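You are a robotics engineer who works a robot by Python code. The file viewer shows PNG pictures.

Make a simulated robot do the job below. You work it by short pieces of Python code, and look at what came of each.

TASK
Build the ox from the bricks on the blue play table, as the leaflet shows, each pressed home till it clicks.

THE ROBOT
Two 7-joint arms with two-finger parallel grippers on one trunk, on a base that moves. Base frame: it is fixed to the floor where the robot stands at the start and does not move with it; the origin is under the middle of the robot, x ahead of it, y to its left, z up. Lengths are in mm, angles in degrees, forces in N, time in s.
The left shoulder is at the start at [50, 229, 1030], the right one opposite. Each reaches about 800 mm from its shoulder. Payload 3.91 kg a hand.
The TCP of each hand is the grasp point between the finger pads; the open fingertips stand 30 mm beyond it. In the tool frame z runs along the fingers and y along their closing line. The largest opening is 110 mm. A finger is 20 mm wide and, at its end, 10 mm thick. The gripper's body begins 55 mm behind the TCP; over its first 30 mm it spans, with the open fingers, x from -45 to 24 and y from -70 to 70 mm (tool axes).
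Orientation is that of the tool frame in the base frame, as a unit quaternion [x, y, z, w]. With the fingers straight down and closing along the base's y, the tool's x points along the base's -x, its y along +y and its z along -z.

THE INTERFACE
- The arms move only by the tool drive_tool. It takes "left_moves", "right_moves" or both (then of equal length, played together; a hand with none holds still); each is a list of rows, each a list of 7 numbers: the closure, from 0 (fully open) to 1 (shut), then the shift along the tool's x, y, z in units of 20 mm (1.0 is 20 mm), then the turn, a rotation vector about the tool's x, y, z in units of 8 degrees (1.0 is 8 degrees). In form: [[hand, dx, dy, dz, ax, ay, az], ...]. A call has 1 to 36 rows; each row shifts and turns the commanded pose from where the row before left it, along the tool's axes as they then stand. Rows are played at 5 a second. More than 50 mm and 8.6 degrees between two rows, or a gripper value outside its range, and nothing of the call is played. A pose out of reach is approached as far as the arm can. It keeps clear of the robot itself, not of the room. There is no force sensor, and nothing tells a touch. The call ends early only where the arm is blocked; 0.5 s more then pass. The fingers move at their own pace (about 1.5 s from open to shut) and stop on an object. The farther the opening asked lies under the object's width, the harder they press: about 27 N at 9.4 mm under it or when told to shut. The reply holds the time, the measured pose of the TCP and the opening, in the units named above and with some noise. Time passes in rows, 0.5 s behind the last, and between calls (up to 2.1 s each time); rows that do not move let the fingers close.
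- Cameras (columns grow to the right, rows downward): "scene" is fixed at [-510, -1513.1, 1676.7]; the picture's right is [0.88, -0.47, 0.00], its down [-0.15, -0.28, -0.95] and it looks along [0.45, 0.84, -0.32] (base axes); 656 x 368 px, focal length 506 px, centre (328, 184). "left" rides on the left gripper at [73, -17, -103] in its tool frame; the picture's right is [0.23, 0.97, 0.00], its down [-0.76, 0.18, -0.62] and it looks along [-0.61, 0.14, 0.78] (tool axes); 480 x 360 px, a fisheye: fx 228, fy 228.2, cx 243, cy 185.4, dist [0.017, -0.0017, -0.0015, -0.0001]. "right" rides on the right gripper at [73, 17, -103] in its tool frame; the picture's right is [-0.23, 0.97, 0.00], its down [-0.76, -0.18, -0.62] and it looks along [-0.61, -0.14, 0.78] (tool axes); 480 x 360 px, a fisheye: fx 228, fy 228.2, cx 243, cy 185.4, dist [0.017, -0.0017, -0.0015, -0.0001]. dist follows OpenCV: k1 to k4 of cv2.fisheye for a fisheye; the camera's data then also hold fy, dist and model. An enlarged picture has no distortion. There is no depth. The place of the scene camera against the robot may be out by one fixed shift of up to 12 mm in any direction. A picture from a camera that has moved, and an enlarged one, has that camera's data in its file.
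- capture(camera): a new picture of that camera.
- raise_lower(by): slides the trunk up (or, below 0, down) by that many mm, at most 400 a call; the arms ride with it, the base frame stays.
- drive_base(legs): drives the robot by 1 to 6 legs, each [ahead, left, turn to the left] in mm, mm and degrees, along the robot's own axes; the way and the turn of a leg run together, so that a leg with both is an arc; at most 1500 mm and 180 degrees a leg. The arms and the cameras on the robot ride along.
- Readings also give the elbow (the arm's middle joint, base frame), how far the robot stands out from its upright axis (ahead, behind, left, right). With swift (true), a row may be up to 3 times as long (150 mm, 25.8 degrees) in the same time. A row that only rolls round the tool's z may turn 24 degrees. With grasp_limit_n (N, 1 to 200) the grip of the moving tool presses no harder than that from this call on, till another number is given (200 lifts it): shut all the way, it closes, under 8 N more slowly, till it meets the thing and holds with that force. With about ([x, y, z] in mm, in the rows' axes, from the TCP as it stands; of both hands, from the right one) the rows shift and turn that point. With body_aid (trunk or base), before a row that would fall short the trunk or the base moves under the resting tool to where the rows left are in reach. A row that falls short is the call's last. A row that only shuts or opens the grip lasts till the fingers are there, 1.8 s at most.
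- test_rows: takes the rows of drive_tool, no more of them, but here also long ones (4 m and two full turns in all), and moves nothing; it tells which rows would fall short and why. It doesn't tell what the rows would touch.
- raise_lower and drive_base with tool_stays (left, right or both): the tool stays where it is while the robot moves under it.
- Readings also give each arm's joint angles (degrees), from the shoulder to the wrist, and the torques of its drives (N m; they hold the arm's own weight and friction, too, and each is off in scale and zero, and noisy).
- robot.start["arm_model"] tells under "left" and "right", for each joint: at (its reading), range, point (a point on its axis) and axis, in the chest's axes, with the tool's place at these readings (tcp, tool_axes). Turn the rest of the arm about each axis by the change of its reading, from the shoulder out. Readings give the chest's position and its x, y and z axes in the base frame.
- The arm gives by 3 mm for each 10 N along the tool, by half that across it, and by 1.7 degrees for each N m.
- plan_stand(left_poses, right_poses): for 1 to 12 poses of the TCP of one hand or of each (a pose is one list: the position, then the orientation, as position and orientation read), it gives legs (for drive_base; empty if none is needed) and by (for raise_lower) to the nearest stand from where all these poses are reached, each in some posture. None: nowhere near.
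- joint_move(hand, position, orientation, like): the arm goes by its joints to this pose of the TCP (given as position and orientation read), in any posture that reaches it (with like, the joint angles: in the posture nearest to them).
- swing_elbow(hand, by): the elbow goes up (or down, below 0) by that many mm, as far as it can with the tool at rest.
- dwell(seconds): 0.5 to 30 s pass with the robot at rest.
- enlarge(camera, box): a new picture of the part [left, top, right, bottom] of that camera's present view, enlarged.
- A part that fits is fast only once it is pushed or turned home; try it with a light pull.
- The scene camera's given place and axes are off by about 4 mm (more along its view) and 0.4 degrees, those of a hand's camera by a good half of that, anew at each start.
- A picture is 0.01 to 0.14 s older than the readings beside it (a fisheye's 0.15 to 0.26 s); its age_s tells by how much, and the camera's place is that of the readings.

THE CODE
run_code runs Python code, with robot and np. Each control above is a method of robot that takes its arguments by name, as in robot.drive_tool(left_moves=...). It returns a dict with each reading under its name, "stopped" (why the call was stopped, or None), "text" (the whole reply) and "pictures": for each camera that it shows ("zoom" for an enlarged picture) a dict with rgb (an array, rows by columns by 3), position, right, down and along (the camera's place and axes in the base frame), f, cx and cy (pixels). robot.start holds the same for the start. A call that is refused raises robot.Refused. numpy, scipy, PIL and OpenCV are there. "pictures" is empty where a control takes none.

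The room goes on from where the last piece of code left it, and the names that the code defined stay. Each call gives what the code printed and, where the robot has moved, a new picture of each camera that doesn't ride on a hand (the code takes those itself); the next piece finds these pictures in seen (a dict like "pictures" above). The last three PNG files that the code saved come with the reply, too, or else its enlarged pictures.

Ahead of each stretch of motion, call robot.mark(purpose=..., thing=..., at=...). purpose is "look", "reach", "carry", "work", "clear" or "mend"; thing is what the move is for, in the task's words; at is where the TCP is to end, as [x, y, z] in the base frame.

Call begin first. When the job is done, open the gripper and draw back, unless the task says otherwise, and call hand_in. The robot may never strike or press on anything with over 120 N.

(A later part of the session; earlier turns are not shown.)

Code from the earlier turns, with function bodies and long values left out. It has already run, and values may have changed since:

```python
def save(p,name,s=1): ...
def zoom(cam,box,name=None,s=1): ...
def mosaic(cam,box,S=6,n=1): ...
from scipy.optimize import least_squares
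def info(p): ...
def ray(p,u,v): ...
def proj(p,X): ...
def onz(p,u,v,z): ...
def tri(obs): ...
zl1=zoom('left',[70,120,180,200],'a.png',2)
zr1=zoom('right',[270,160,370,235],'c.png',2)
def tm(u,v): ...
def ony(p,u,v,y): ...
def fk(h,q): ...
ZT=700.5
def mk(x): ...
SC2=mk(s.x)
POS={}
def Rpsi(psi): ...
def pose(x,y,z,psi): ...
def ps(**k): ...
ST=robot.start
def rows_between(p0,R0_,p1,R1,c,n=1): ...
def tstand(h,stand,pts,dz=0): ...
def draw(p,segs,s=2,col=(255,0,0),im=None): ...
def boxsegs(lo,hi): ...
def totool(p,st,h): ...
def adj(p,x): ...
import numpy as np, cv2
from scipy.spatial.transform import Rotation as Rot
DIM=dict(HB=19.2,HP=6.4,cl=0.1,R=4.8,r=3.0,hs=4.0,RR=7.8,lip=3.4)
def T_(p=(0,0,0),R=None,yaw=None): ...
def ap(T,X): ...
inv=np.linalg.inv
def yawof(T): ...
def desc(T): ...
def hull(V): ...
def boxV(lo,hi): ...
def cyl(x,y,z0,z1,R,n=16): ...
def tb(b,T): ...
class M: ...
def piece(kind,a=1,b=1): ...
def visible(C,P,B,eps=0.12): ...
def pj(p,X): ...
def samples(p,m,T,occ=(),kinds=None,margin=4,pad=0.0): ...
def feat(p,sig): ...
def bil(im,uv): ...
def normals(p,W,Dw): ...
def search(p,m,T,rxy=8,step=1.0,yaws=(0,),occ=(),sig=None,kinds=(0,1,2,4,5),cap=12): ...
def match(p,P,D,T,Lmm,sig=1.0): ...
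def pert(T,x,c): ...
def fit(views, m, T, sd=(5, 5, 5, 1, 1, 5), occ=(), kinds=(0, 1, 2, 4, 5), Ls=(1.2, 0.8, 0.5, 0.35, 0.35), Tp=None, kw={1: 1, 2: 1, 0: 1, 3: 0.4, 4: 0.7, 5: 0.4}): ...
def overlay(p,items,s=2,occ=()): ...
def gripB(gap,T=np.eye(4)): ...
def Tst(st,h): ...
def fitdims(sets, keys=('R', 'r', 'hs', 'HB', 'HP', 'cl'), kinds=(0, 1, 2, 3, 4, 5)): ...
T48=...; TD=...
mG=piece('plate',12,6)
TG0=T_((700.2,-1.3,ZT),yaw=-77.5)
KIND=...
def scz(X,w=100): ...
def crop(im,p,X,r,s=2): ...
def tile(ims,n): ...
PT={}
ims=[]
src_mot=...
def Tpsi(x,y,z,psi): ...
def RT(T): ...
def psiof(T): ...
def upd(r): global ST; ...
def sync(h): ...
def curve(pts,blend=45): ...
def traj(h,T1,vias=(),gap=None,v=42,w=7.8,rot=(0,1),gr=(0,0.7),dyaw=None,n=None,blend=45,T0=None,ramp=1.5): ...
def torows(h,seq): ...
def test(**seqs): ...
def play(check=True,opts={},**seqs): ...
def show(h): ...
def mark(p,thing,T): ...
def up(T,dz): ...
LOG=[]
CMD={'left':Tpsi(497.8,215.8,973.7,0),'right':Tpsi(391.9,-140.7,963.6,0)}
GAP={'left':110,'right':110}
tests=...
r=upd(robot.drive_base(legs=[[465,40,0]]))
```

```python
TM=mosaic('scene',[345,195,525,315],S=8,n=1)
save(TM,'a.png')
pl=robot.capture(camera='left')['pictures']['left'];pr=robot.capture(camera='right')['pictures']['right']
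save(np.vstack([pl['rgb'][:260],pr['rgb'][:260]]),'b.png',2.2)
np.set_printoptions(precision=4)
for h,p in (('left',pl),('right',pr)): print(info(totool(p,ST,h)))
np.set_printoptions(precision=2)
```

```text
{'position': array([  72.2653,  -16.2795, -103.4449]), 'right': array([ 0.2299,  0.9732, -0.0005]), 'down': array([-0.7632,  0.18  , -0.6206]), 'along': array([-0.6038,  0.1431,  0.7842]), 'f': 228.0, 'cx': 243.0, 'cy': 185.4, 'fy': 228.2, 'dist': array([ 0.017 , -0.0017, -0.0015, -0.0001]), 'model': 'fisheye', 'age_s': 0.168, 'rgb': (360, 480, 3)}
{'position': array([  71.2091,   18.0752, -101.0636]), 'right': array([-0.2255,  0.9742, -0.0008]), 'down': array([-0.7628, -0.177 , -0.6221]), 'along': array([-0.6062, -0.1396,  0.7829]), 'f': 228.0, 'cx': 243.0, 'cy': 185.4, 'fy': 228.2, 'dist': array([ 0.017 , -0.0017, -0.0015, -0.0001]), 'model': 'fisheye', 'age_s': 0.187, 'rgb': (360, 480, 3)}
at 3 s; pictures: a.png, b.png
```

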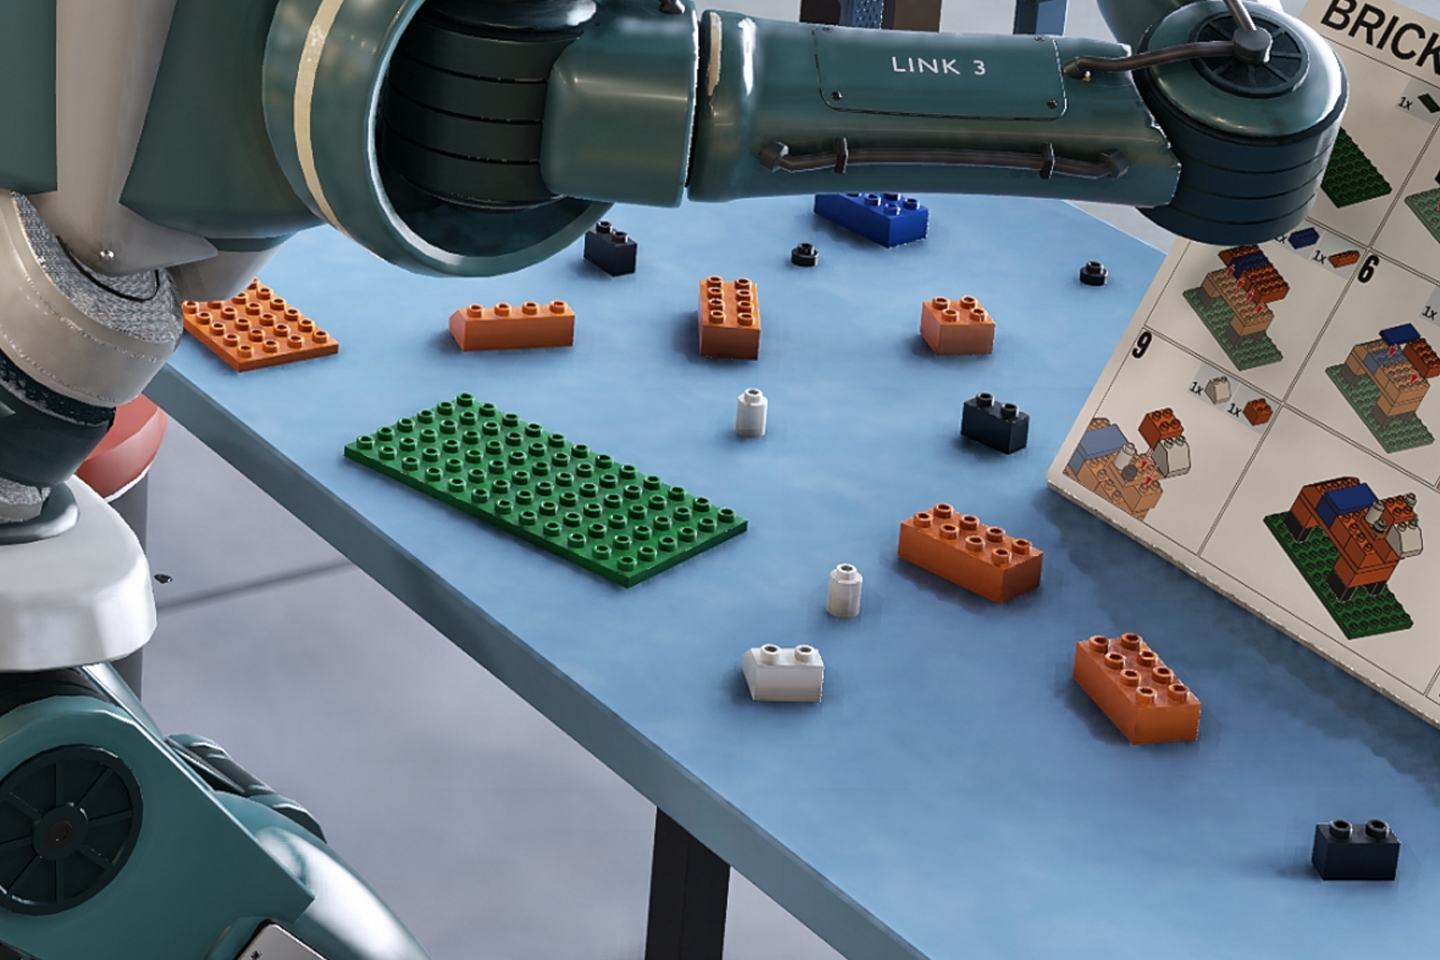

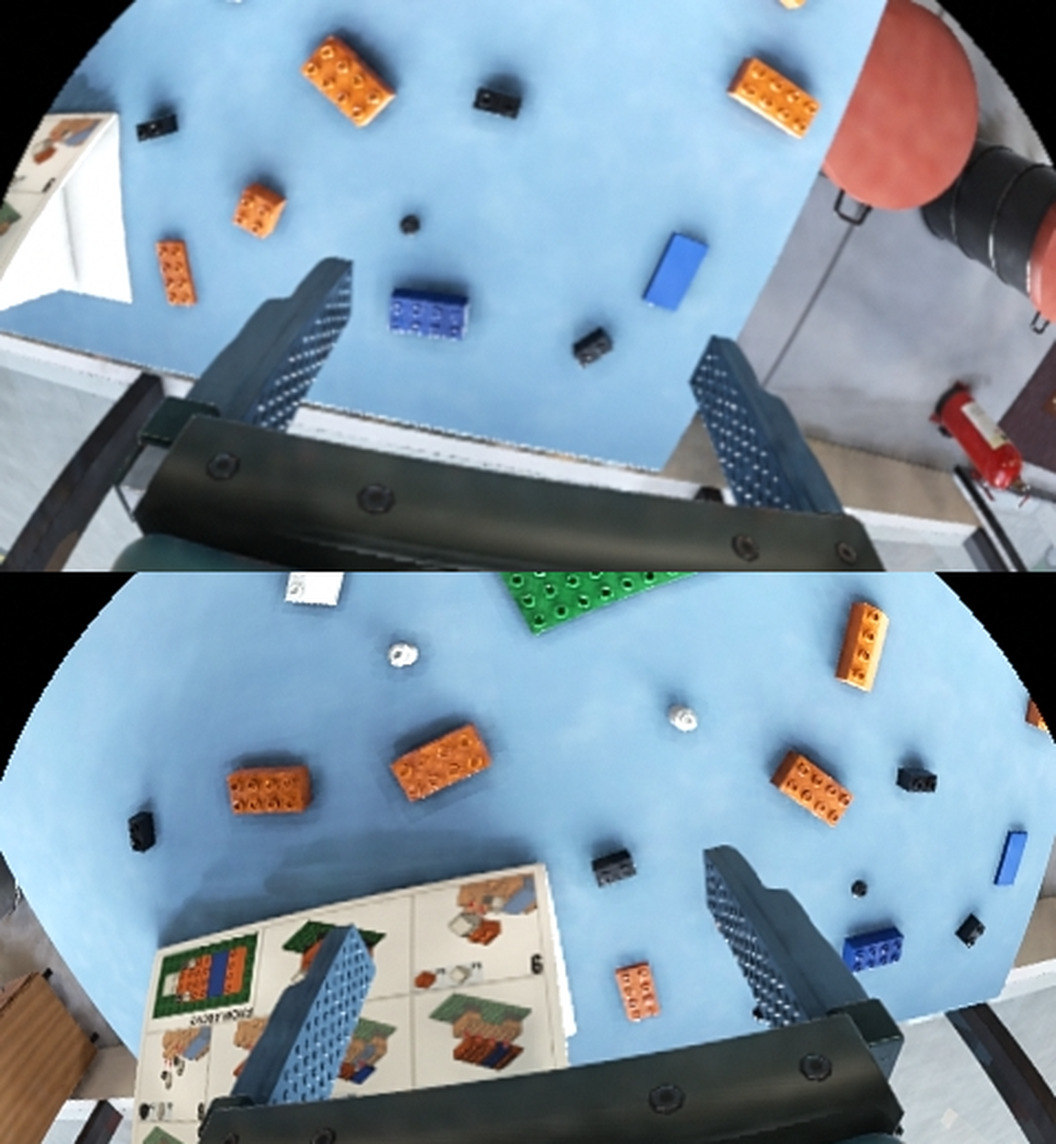

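```python
FISH=dict(f=228.0,fy=228.2,cx=243.0,cy=185.4,dist=np.array([0.017,-0.0017,-0.0015,-0.0001]),model='fisheye')
def camT(p):
    T=np.eye(4);T[:3,:3]=Rot.from_matrix(np.c_[p['right'],p['down'],p['along']]).as_matrix();T[:3,3]=p['position'];return T
def setcam(p,T):
    q=dict(p);q.update(position=T[:3,3].copy(),right=T[:3,0].copy(),down=T[:3,1].copy(),along=T[:3,2].copy());return q
def avgT(Ts,w=None):
    return T_(np.average([T[:3,3] for T in Ts],0,w),Rot.from_matrix([T[:3,:3] for T in Ts]).mean(w))
NOM={}
for h,s in(('left',1),('right',-1)):
    NOM[h]=camT(dict(position=np.array([73,-17*s,-103.]),right=np.array([0.228*s,0.9737,0]),down=np.array([-0.762,0.178*s,-0.6225]),along=np.array([-0.606,0.142*s,0.7826])))
MT={'left':NOM['left'].copy(),'right':NOM['right'].copy()}
MT['left'][:3,3]=[71.3,-17.2,-102];MT['right'][:3,3]=[75.5,19.2,-101.5]
def hz(h,Xt,rad,minhalf=38):
    # enlarged picture round a point given in the tool frame; camera data in the tool frame
    f=setcam(FISH,MT[h]);u,v=proj(f,Xt)[0];d=np.linalg.norm(np.array(Xt)-f['position'])
    th=np.hypot(u-243,v-185.4)/228
    a=max(minhalf,228*rad/d);
    b=[int(round(x)) for x in(max(0,u-a),max(0,v-a),min(480,u+a),min(360,v+a))]
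    p=zoom(h,b);Tc=camT(p)@inv(NOM[h]);Tr=Tst(ST,h)
    q=setcam(p,MT[h]);q.update(h=h,Tw=avgT([Tc,Tr]),gap=ST[h+'_finger_gap'],t=ST['time'],cmd=CMD[h].copy())
    q['occ']=gripB(q['gap']);return q
def world(q,Tw=None):
    Tw=q['Tw'] if Tw is None else Tw
    q.setdefault('_c',{});p=setcam(q,Tw@MT[q['h']]);p['occ']=gripB(q['gap'],Tw);return p
def hw(h,Xw,rad,**k): return world(hz(h,ap(inv(Tst(ST,h)),Xw),rad,**k))
def locate(h,k,rxy=8,yaws=(-4,0,4),zsd=0.01,rad=45):
    m=piece(*KIND[k]);T=PT[k].copy();T[2,3]=ZT;p=hw(h,T[:3,3]+[0,0,10],rad);rnd=KIND[k][0] in('round','rplate')
    T,s=search(p,m,T,rxy=rxy,step=1,yaws=(0,) if rnd else yaws);T,s=search(p,m,T,rxy=1.2,step=.3,yaws=(0,) if rnd else (-2,-1,0,1,2))
    T,q=fit([p],m,T,sd=(5,5,zsd,.01,.01,.01 if rnd else 5));print(h,k,desc(T),round(s,2),q['good'],q['rms'])
    return T,p,m
PT['p24']=T_(onz(pl,175/2.2,272/2.2,ZT+10)*[1,1,0]+[0,0,ZT],yaw=0);PT['orE']=T_(onz(pl,776/2.2,97/2.2,ZT+22)*[1,1,0]+[0,0,ZT],yaw=70)
PT['slope']=T_(onz(pr,862/2.2,(645-572)/2.2,ZT+15)*[1,1,0]+[0,0,ZT],yaw=70)
ims=[];VW={}
for h,k,ys in (('left','p24',np.arange(-30,30,4)),('left','orE',np.arange(-30,30,4)),('left','blue',(-4,0,4)),('left','orA',(-4,0,4)),('left','blkA',(-4,0,4)),('left','tile',(-4,0,4)),('right','slope',np.arange(-30,30,4)),('right','blkC',(-4,0,4)),('right','orB',(-4,0,4)),('right','orA',(-4,0,4))):
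    T,p,m=locate(h,k,rxy=14,yaws=ys);PT[k]=T;VW[h,k]=p;ims.append(cv2.resize(crop(overlay(p,[(m,T)]),p,T[:3,3]+[0,0,10],250),(300,300),interpolation=cv2.INTER_AREA))
save(tile(ims,5),'a.png')
# leaflet corners
A=onz(SC2,470+58/10,185+699/10,ZT+3);B=onz(SC2,470+866/10,185+1203/10,ZT+3);print('leaf bottom',A,B,onz(pr,543/2.2,(865-572)/2.2,ZT+3))
def f(x):
    e=(B-A)/np.linalg.norm(B-A);n=np.cross([0,0,1],e);d=x[0]*n+[0,0,x[1]]
    return np.r_[proj(SC2,A+d)[0]-[470+40.5,185+6.6],proj(SC2,B+d)[0]-[470+129.9,185+44.3]]
s=least_squares(f,[100,250]);print(s.x,s.fun)
```

```text
left p24 p=(1092.06 -58.93 700.50) rpy=(-0.00 -0.00 5.51) 0.57 0.79 0.241
left orE p=(851.86 405.14 700.50) rpy=(0.00 0.00 80.14) 0.58 0.58 0.232
left blue p=(1091.20 192.01 700.50) rpy=(-0.00 0.00 -87.45) 0.49 0.68 0.138
left orA p=(913.36 108.10 700.50) rpy=(-0.00 0.00 52.40) 0.58 0.83 0.141
left blkA p=(1093.55 333.58 700.50) rpy=(-0.00 0.00 -38.84) 0.54 0.62 0.15
left tile p=(1012.44 381.52 700.50) rpy=(-0.00 0.00 -5.22) 0.46 0.64 0.155
right slope p=(802.58 159.42 700.50) rpy=(0.00 -0.00 69.56) 0.51 0.61 0.364
right blkC p=(952.92 -62.76 700.50) rpy=(-0.00 0.00 -80.53) 0.54 0.48 0.174
right orB p=(840.32 -166.91 700.50) rpy=(0.00 0.00 -80.21) 0.61 0.74 0.149
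right orA p=(912.69 106.51 700.50) rpy=(0.00 0.00 52.49) 0.61 0.79 0.167
leaf bottom [ 942.51 -116.77  703.5 ] [ 916.65 -539.95  703.5 ] [ 944.76 -118.24  703.5 ]
[150.28 261.85] [ 0.06 -0.09 -0.06  0.07]
at 3 s; pictures: a.png
```

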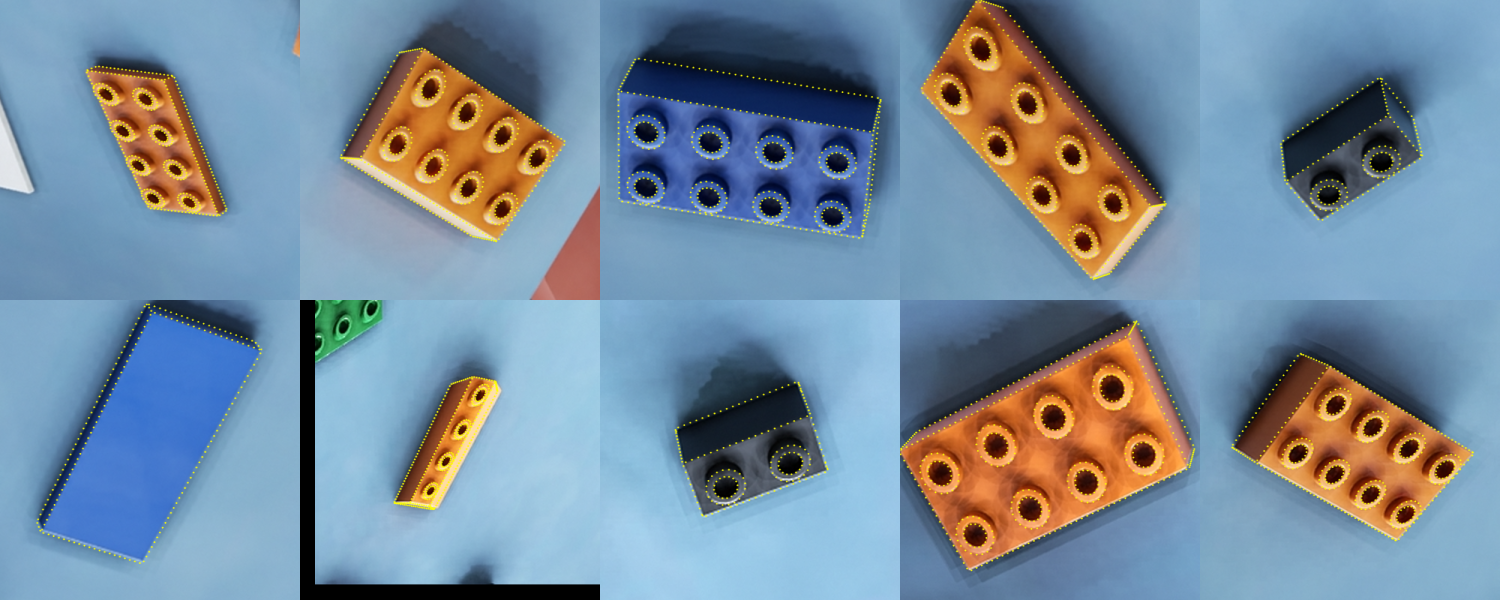

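```python
for h in CMD:
    sync(h);CMD[h]=Tpsi(*CMD[h][:3,3],-0.35)
X=PT['blkA'][:3,3]
TL=Tpsi(X[0],X[1],778,yawof(PT['blkA'])+90)
TR=Tpsi(796+87,-460+38,800,-28.5)
sl=traj('left',TL,vias=[(X[0]-10,X[1]-5,850)],gap=56,rot=(0,0.85),n=12)
sr=traj('right',TR,vias=[(875,-390,870)],gap=40,n=12)
print(len(sl),len(sr))
mark('reach','black 1x2 brick (leg)',TL)
r=play(left=sl,right=sr)
T,p,m=locate('left','blkA',rxy=6,rad=30);VW['left','blkA2']=p
save(overlay(p,[(m,T)]),'a.png')
T2,q=fit([p],m,T,sd=(5,5,5,.01,.01,5));print(desc(T2),q)
pf=hz('left',(0,0,25),42);save(draw(pf,boxsegs([-10,pf['gap']/2,-30],[10,pf['gap']/2+10,30])+boxsegs([-10,-pf['gap']/2-10,-30],[10,-pf['gap']/2,30])),'b.png')
```

```text
12 12
left t=5.8 at [1094.3  333.6  776.4] psi 51.2 err [ 0.8  0.  -1.6] [0.1  0.05 0.03] gap 55.8 q [ 81  24 -80  35  80 -86  62]
right t=5.8 at [ 885.4 -421.8  800.5] psi -28.5 err [2.4 0.2 0.5] [0.06 0.22 0.01] gap 40.2 q [  77   77  -82   94  -93   86 -135]
left blkA p=(1101.67 331.42 700.50) rpy=(-0.00 0.00 -41.26) 0.02 0.02 0.215
p=(1101.78 331.19 700.40) rpy=(-0.00 0.00 -39.33) {'n': 175, 'good': 0.03, 'rms': 0.173, 'sd': array([1.49, 1.78, 4.36, 0.01, 0.01, 2.46])}
at 6 s; pictures: scene, a.png, b.png
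```

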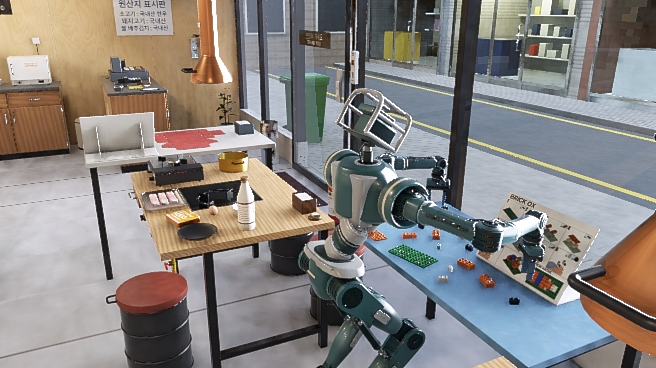

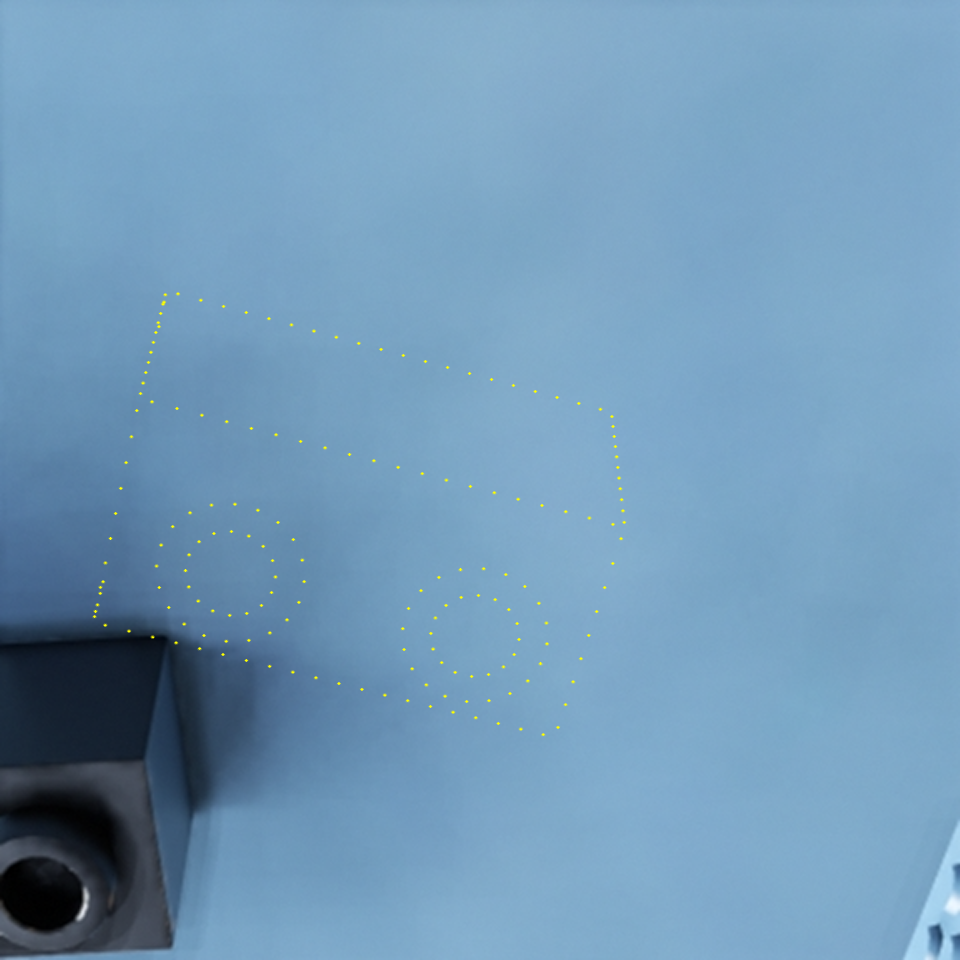

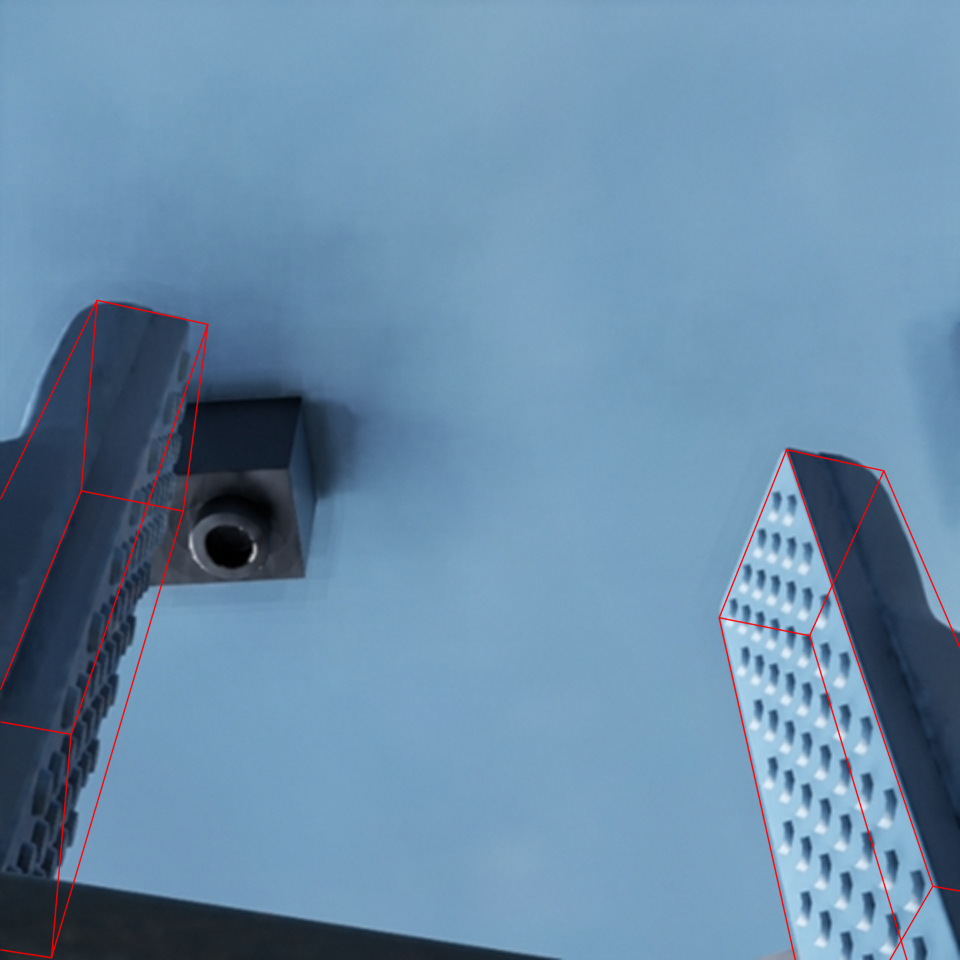

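```python
print(pf['age_s'])
r=robot.capture(camera='left');p=r['pictures']['left'];print(info(p));save(p,'a.png',2)
pf2=hz('left',(0,0,25),42);save(draw(pf2,boxsegs([-10,pf['gap']/2,-30],[10,pf['gap']/2+10,30])+boxsegs([-10,-pf['gap']/2-10,-30],[10,-pf['gap']/2,30])),'b.png')
```

```text
0.179
{'position': array([1062.6,  267.5,  880.5]), 'right': array([-0.9 ,  0.43,  0.  ]), 'down': array([0.34, 0.7 , 0.62]), 'along': array([ 0.27,  0.56, -0.78]), 'f': 228.0, 'cx': 243.0, 'cy': 185.4, 'fy': 228.2, 'dist': array([ 0.02, -0.  , -0.  , -0.  ]), 'model': 'fisheye', 'age_s': 0.179, 'rgb': (360, 480, 3)}
at 6 s; pictures: a.png, b.png
```

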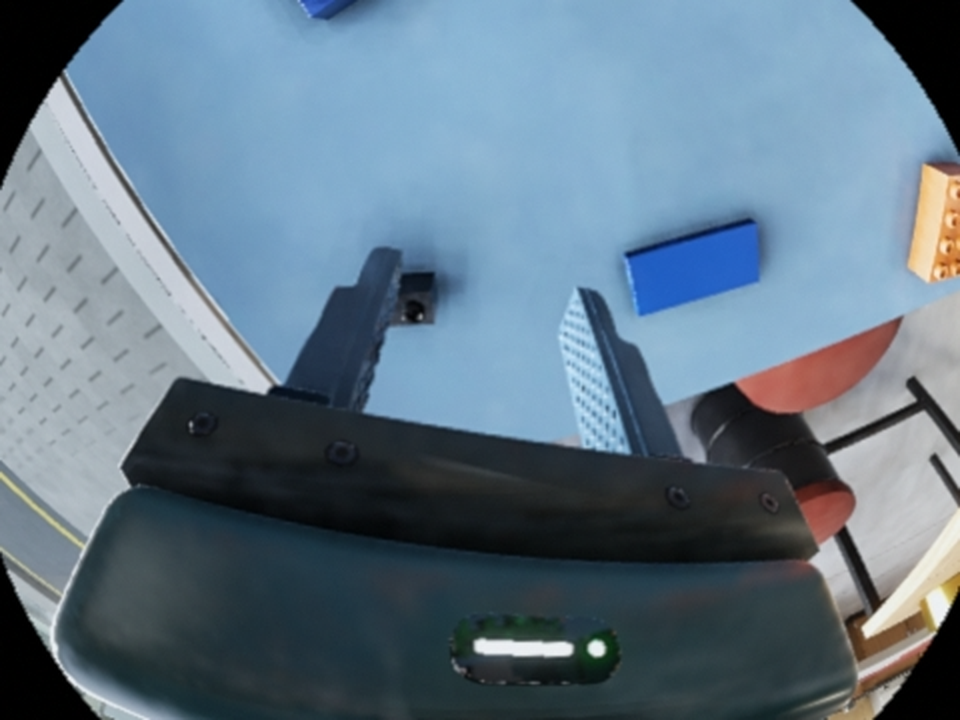

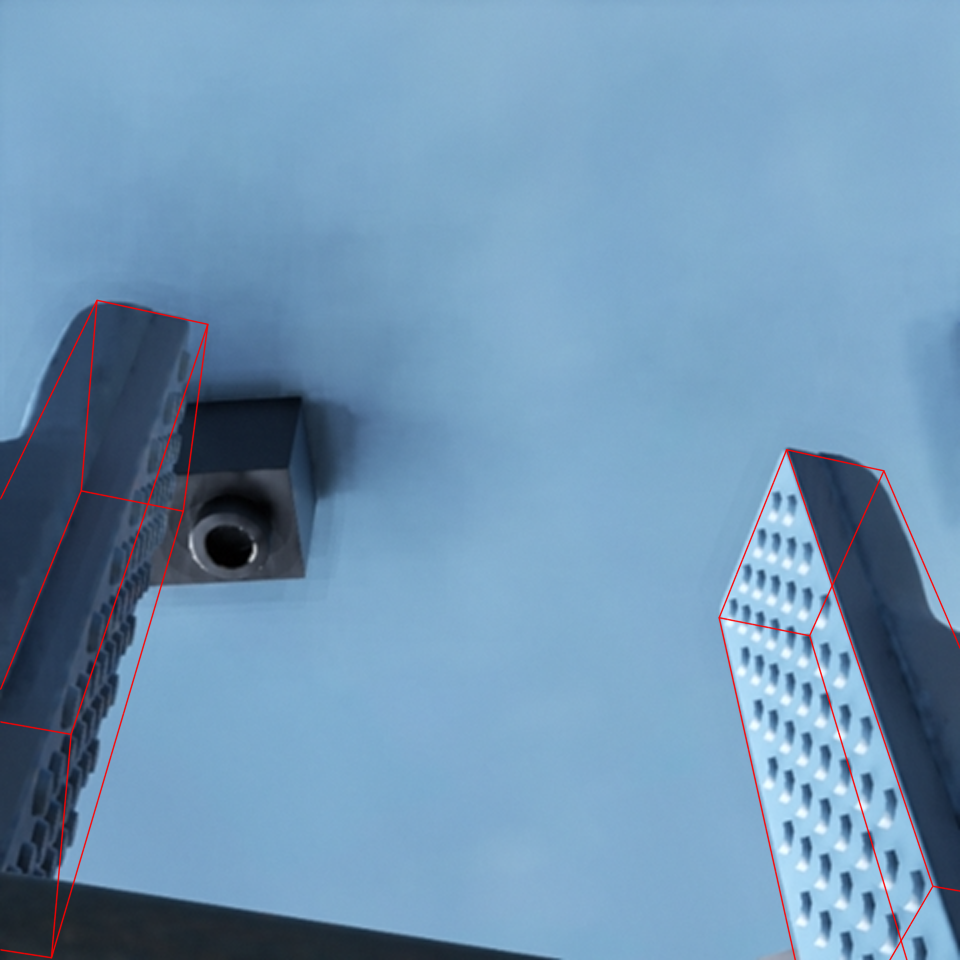

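```python
print(onz(p,415/2,311/2,ZT+23.6),[onz(p,u/2,v/2,ZT+6.4) for u,v in((628,258),(757,224),(759,281),(640,315))])
print(np.mean([onz(p,u/2,v/2,ZT+6.4) for u,v in((628,258),(757,224),(759,281),(640,315))],0),desc(PT['tile']))
print(ST['text'])
zoom('scene',[395,165,505,227],'a.png',2)
```

```text
[1128.93  340.13  724.1 ] [array([1041.54,  363.7 ,  706.9 ]), array([979.2 , 370.15, 706.9 ]), array([982.21, 399.99, 706.9 ]), array([1044.21,  393.95,  706.9 ])]
[1011.79  381.95  706.9 ] p=(1012.44 381.52 700.50) rpy=(-0.00 0.00 -5.22)
time: 5.8
left_position: [1094.3, 333.6, 776.4]
left_orientation: [-0.432, 0.902, 0.001, 0.0]
left_finger_gap: 55.8
left_joint angles: [80.7, 23.7, -80.3, 34.9, 80.1, -86.5, 62.2]
left_joint torques: [11.88, 0.58, 3.33, 0.32, 0.02, 0.03, 0.08]
left_elbow: [799.7, 371.9, 989.7]
right_position: [885.4, -421.8, 800.5]
right_orientation: [0.246, 0.969, 0.0, -0.002]
right_finger_gap: 40.2
right_joint angles: [77.4, 76.8, -82.5, 93.8, -93.0, 85.6, -134.9]
right_joint torques: [10.43, 2.32, 9.54, 0.21, -0.13, 0.12, 0.06]
right_elbow: [590.9, -486.2, 1018.1]
left joints allow a turn about the tool's z of: [230.0, -110.0]
right joints allow a turn about the tool's z of: [300.0, -30.0]
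trunk travel left (down, up): [-250.0, 253.0]
robot x, y, heading: [456.2, 36.6, -0.2]
stands out: [695.0, 295.0, 394.0, 583.0]
chest position: [457.1, 39.0, 1032.8]
chest axes: [[1.0, -0.006, -0.0001], [0.006, 1.0, 0.0], [0.0001, 0.0, 1.0]]
at 6 s; pictures: a.png
```

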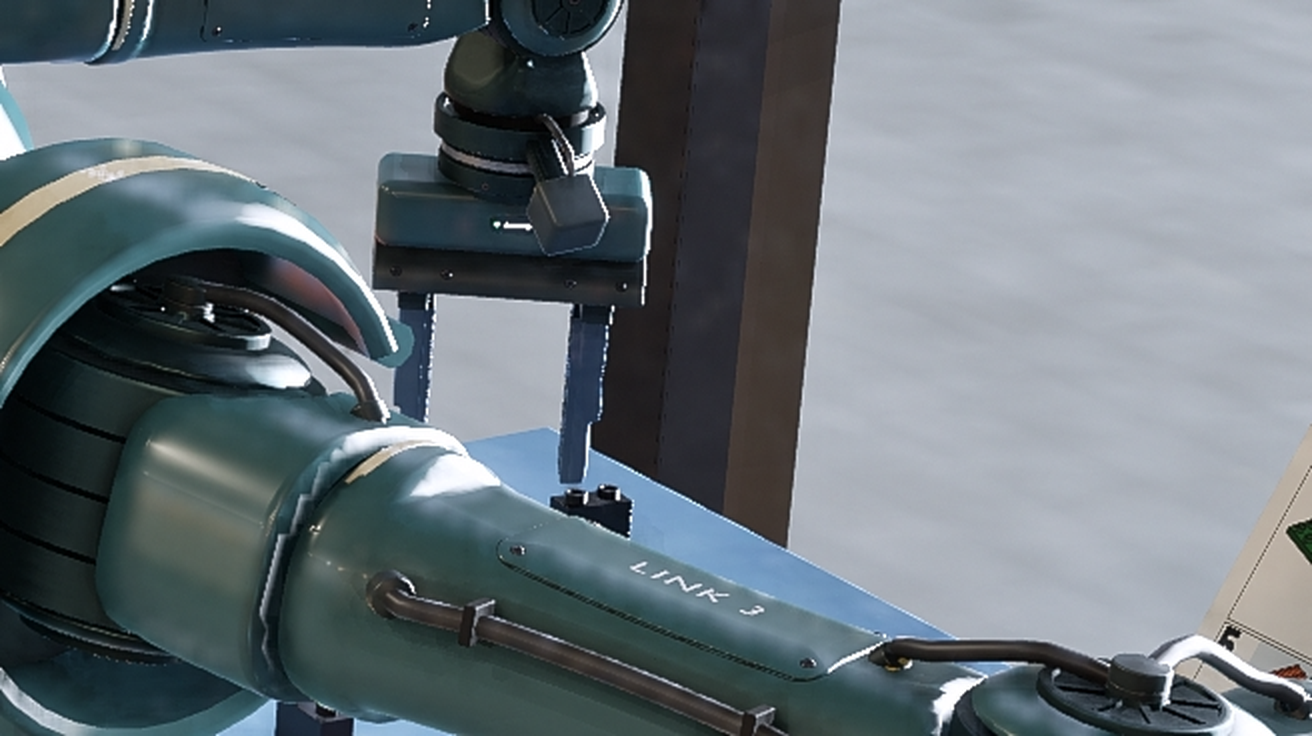

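```python
for T,g in sl: print(T[:3,3].round(1),round(psiof(T),1),round(g))
PT['blkA']=T_((1133.7,333.7,ZT),yaw=-53)
T,p,m=locate('left','blkA',rxy=6,rad=30,yaws=(-6,-3,0,3,6));PT['blkA']=T
save(overlay(p,[(m,T)]),'a.png')
TL=Tpsi(T[0,3],T[1,3],738.5,yawof(T)+90)
print(test(left=traj('left',TL,gap=56)))
TM=mosaic('scene',[345,195,525,315],S=8,n=1);save(TM,'b.png')
```

```text
[958.8 253.1 971.6] 0.6 109
[966.7 257.8 963.9] 3.3 105
[979.7 265.7 951.2] 7.9 99
[998.  276.8 933.3] 14.4 91
[1019.   289.5  912.9] 21.7 82
[1039.9  302.2  892.6] 29.1 73
[1060.5  314.6  871.8] 36.4 63
[1076.8  324.3  846.3] 43.8 56
[1086.1  329.7  820.7] 50.2 56
[1090.8  332.2  797.6] 51.2 56
[1092.9  333.2  782.9] 51.2 56
[1093.5  333.6  778. ] 51.2 56
left blkA p=(1135.88 334.96 700.50) rpy=(-0.00 -0.00 -49.56) 0.32 0.57 0.101
left hand would fall short: row 2, 3 (row 2: the arm is stretched; short by 22.0 mm and 4.0 degrees; no clear posture reaches the last pose from here; it does with the base 100.0 mm ahead and 0.0 to the left; it does with the tool turned by [-2.0, -30.0, 0.0] degrees about the base axes; with body_aid the robot looks for a place from which the rows are in reach)
at 6 s; pictures: scene, a.png, b.png
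```

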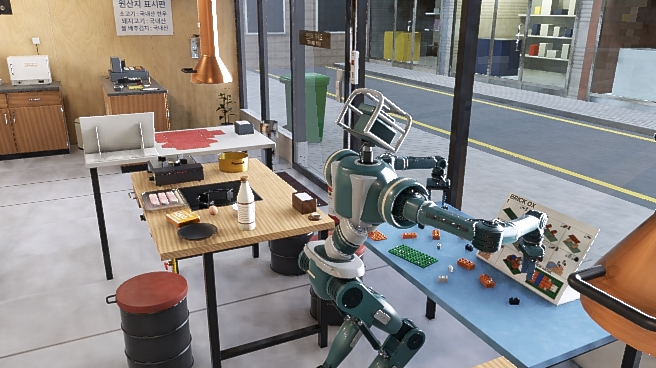

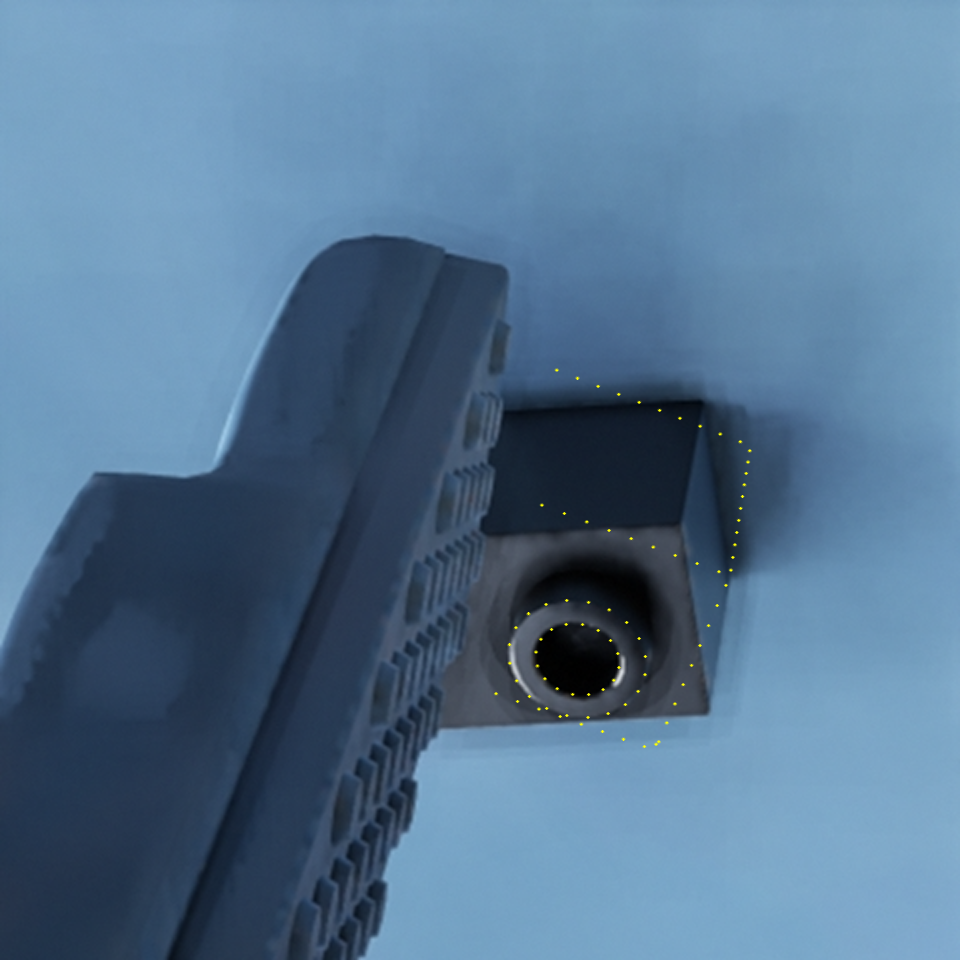

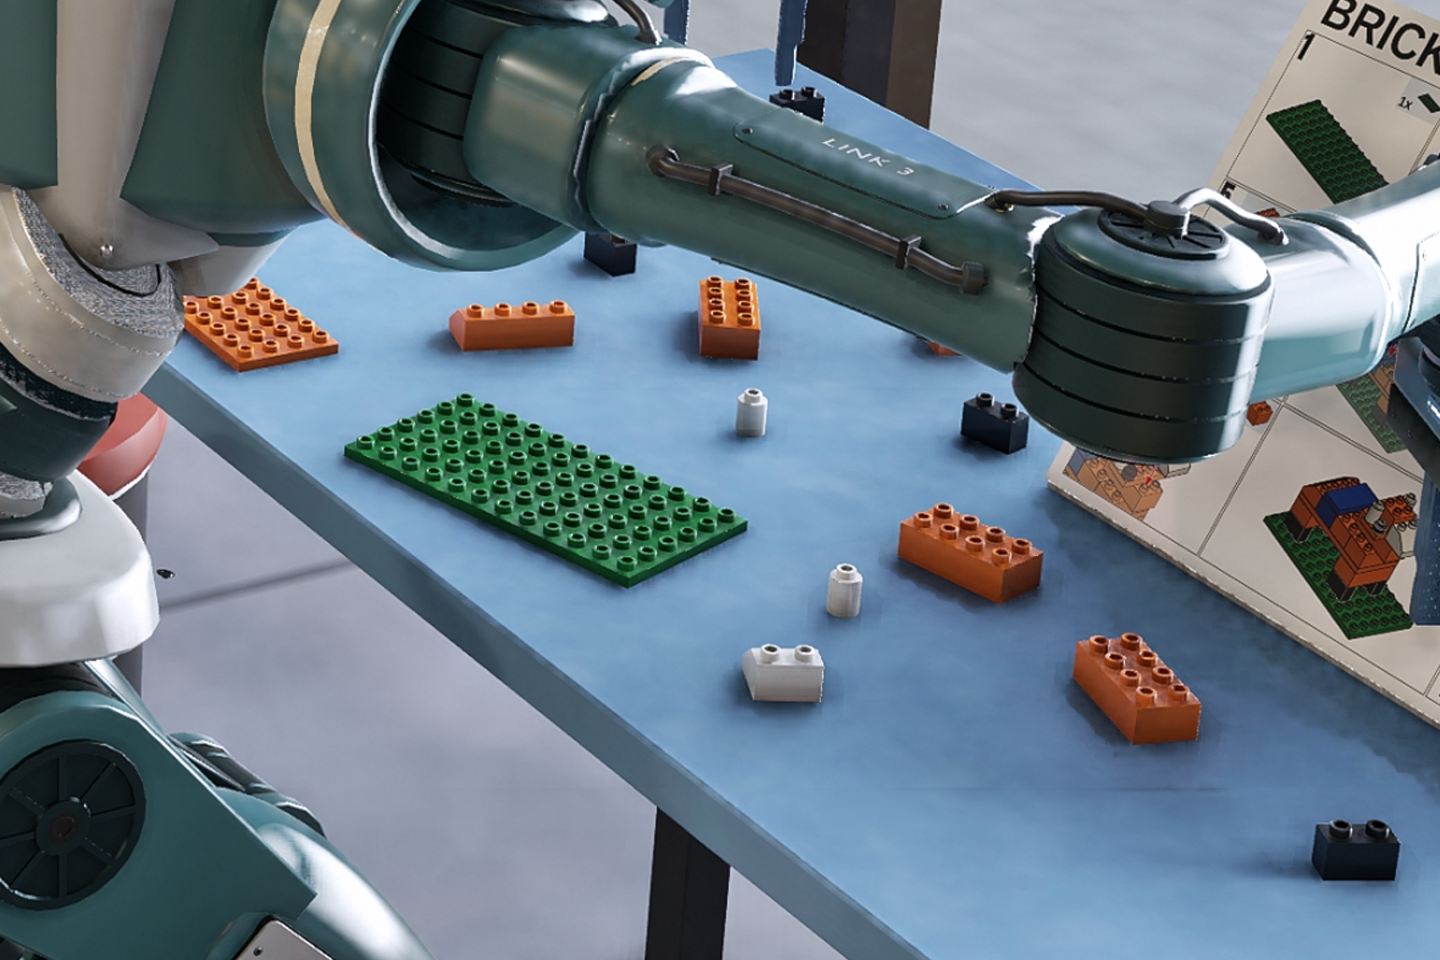

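```python
PT['blkA']=T_((1136,336,ZT),yaw=-26)
T,p,m=locate('left','blkA',rxy=6,rad=30,yaws=(-9,-6,-3,0,3,6,9));PT['blkA']=T
mark('reach','black 1x2 brick (leg)',[1139,334,778])
c0=np.array(ST['chest position'])
r=upd(robot.drive_base(legs=[[46,0,0]],tool_stays='right'));print(r['text'])
for h in CMD:
    sync(h);CMD[h]=Tpsi(*CMD[h][:3,3],psiof(CMD[h]))
T,p,m=locate('left','blkA',rxy=8,rad=30,yaws=(-9,-6,-3,0,3,6,9));PT['blkA']=T
save(overlay(p,[(m,T)]),'a.png')
T2,q=fit([p],m,T,sd=(5,5,5,.01,.01,5));print(desc(T2),q)
```

```text
left blkA p=(1138.15 338.06 700.50) rpy=(-0.00 -0.00 -22.52) 0.52 0.73 0.1
STOPPED: stopped in leg 1: the robot was blocked (the scanner: something stands in the base's way); the commanded pose is now the measured one
time: 9.0
left_position: [1123.5, 333.5, 777.0]
left_orientation: [-0.432, 0.902, 0.0, 0.0]
left_finger_gap: 55.8
left_joint angles: [80.7, 23.8, -80.3, 35.0, 80.1, -86.5, 62.3]
left_joint torques: [11.76, 0.45, 3.76, 0.33, 0.06, -0.11, -0.03]
left_elbow: [826.9, 373.1, 988.4]
right_position: [883.6, -420.9, 800.6]
right_orientation: [0.246, 0.969, 0.0, -0.002]
right_finger_gap: 40.2
right_joint angles: [76.3, 81.9, -82.3, 100.2, -92.8, 84.6, -133.6]
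right_joint torques: [9.35, 2.04, 9.14, 0.35, -0.01, 0.1, 0.03]
right_elbow: [593.4, -495.5, 1020.6]
trunk travel left (down, up): [-253.0, 250.0]
robot x, y, heading: [483.4, 41.7, -0.2]
stands out: [695.0, 295.0, 394.0, 590.0]
chest position: [485.6, 39.9, 1031.8]
chest axes: [[1.0, -0.006, 0.0], [0.006, 1.0, 0.0], [0.0, 0.0, 1.0]]
stopped in leg 1: the robot was blocked (the scanner: something stands in the base's way); the commanded pose is now the measured one
left blkA p=(1144.80 342.98 700.50) rpy=(-0.00 -0.00 -7.64) 0.19 0.28 0.117
p=(1146.24 344.88 697.02) rpy=(-0.00 -0.00 -9.32) {'n': 192, 'good': 0.36, 'rms': 0.09, 'sd': array([0.38, 0.46, 0.94, 0.01, 0.01, 0.67])}
at 9 s; pictures: scene, a.png
```

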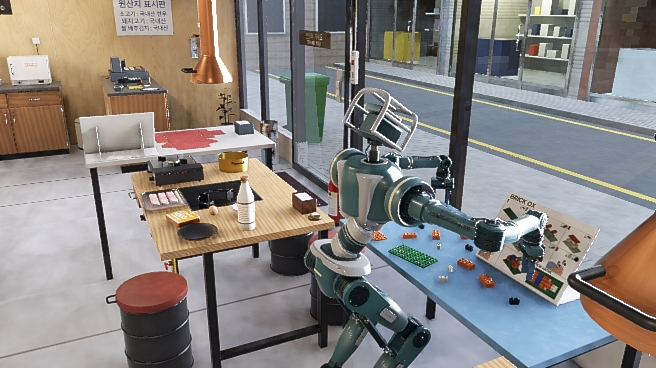

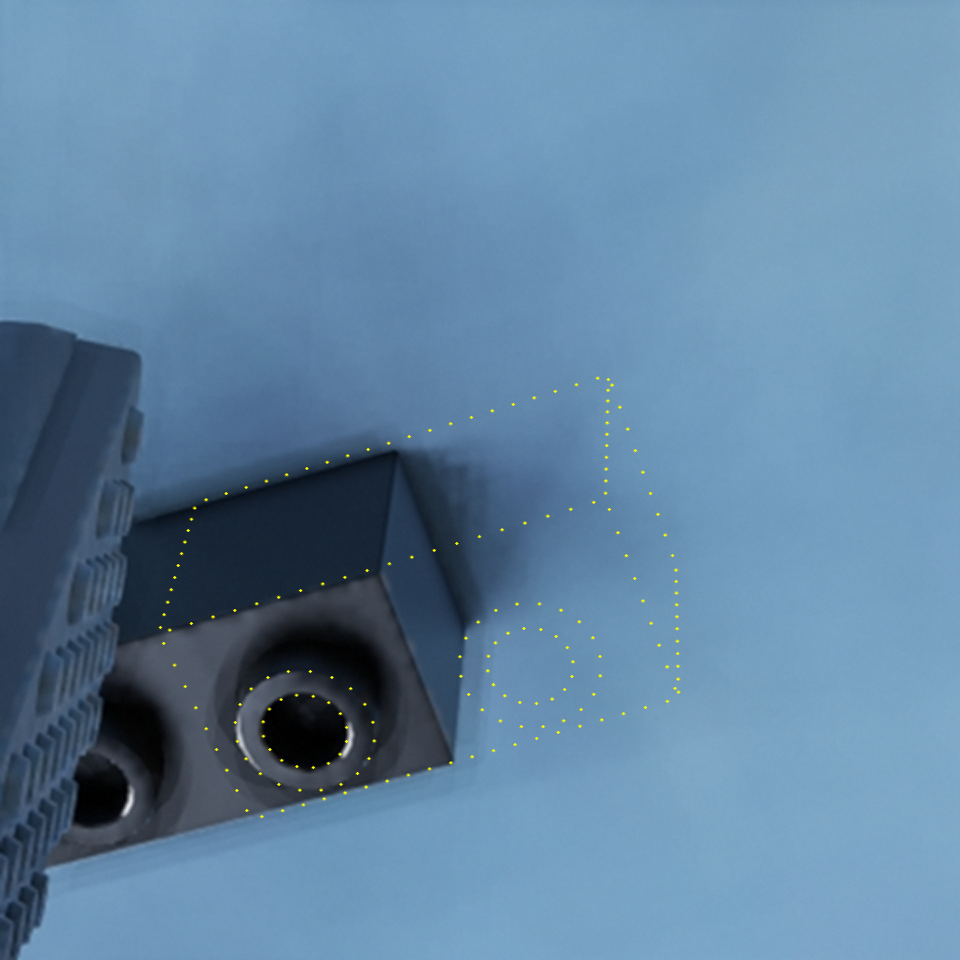

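```python
print('scene earlier',onz(SC2,395+592/2/5.964,165+494/2/5.964,ZT+23.6))
PT['blkA']=T_((1161,341,ZT),yaw=-8)
T,p,m=locate('left','blkA',rxy=6,rad=30,yaws=(-6,-3,0,3,6));PT['blkA']=T
r=upd(robot.dwell(seconds=1.0))
T,p,m=locate('left','blkA',rxy=6,rad=30,yaws=(-6,-3,0,3,6));PT['blkA']=T
save(overlay(p,[(m,T)]),'a.png');show('left');show('right')
zoom('scene',[400,170,510,232],'b.png',2)
save(robot.capture(camera='left')['pictures']['left'],'c.png',2)
```

```text
scene earlier [1161.06  341.84  724.1 ]
left blkA p=(1160.65 340.36 700.50) rpy=(-0.00 -0.00 -9.59) 0.49 0.68 0.098
left blkA p=(1160.67 340.42 700.50) rpy=(-0.00 -0.00 -9.65) 0.5 0.65 0.109
left t=10.0 at [1123.5  333.5  777. ] psi 51.2 err [0. 0. 0.] [0. 0. 0.] gap 55.8 q [ 81  24 -80  35  80 -86  62]
right t=10.0 at [ 883.5 -420.9  800.6] psi -28.5 err [-0.1  0.   0. ] [0.06 0.22 0.  ] gap 40.2 q [  76   82  -82  100  -93   85 -134]
at 10 s; pictures: scene, a.png, b.png, c.png
```

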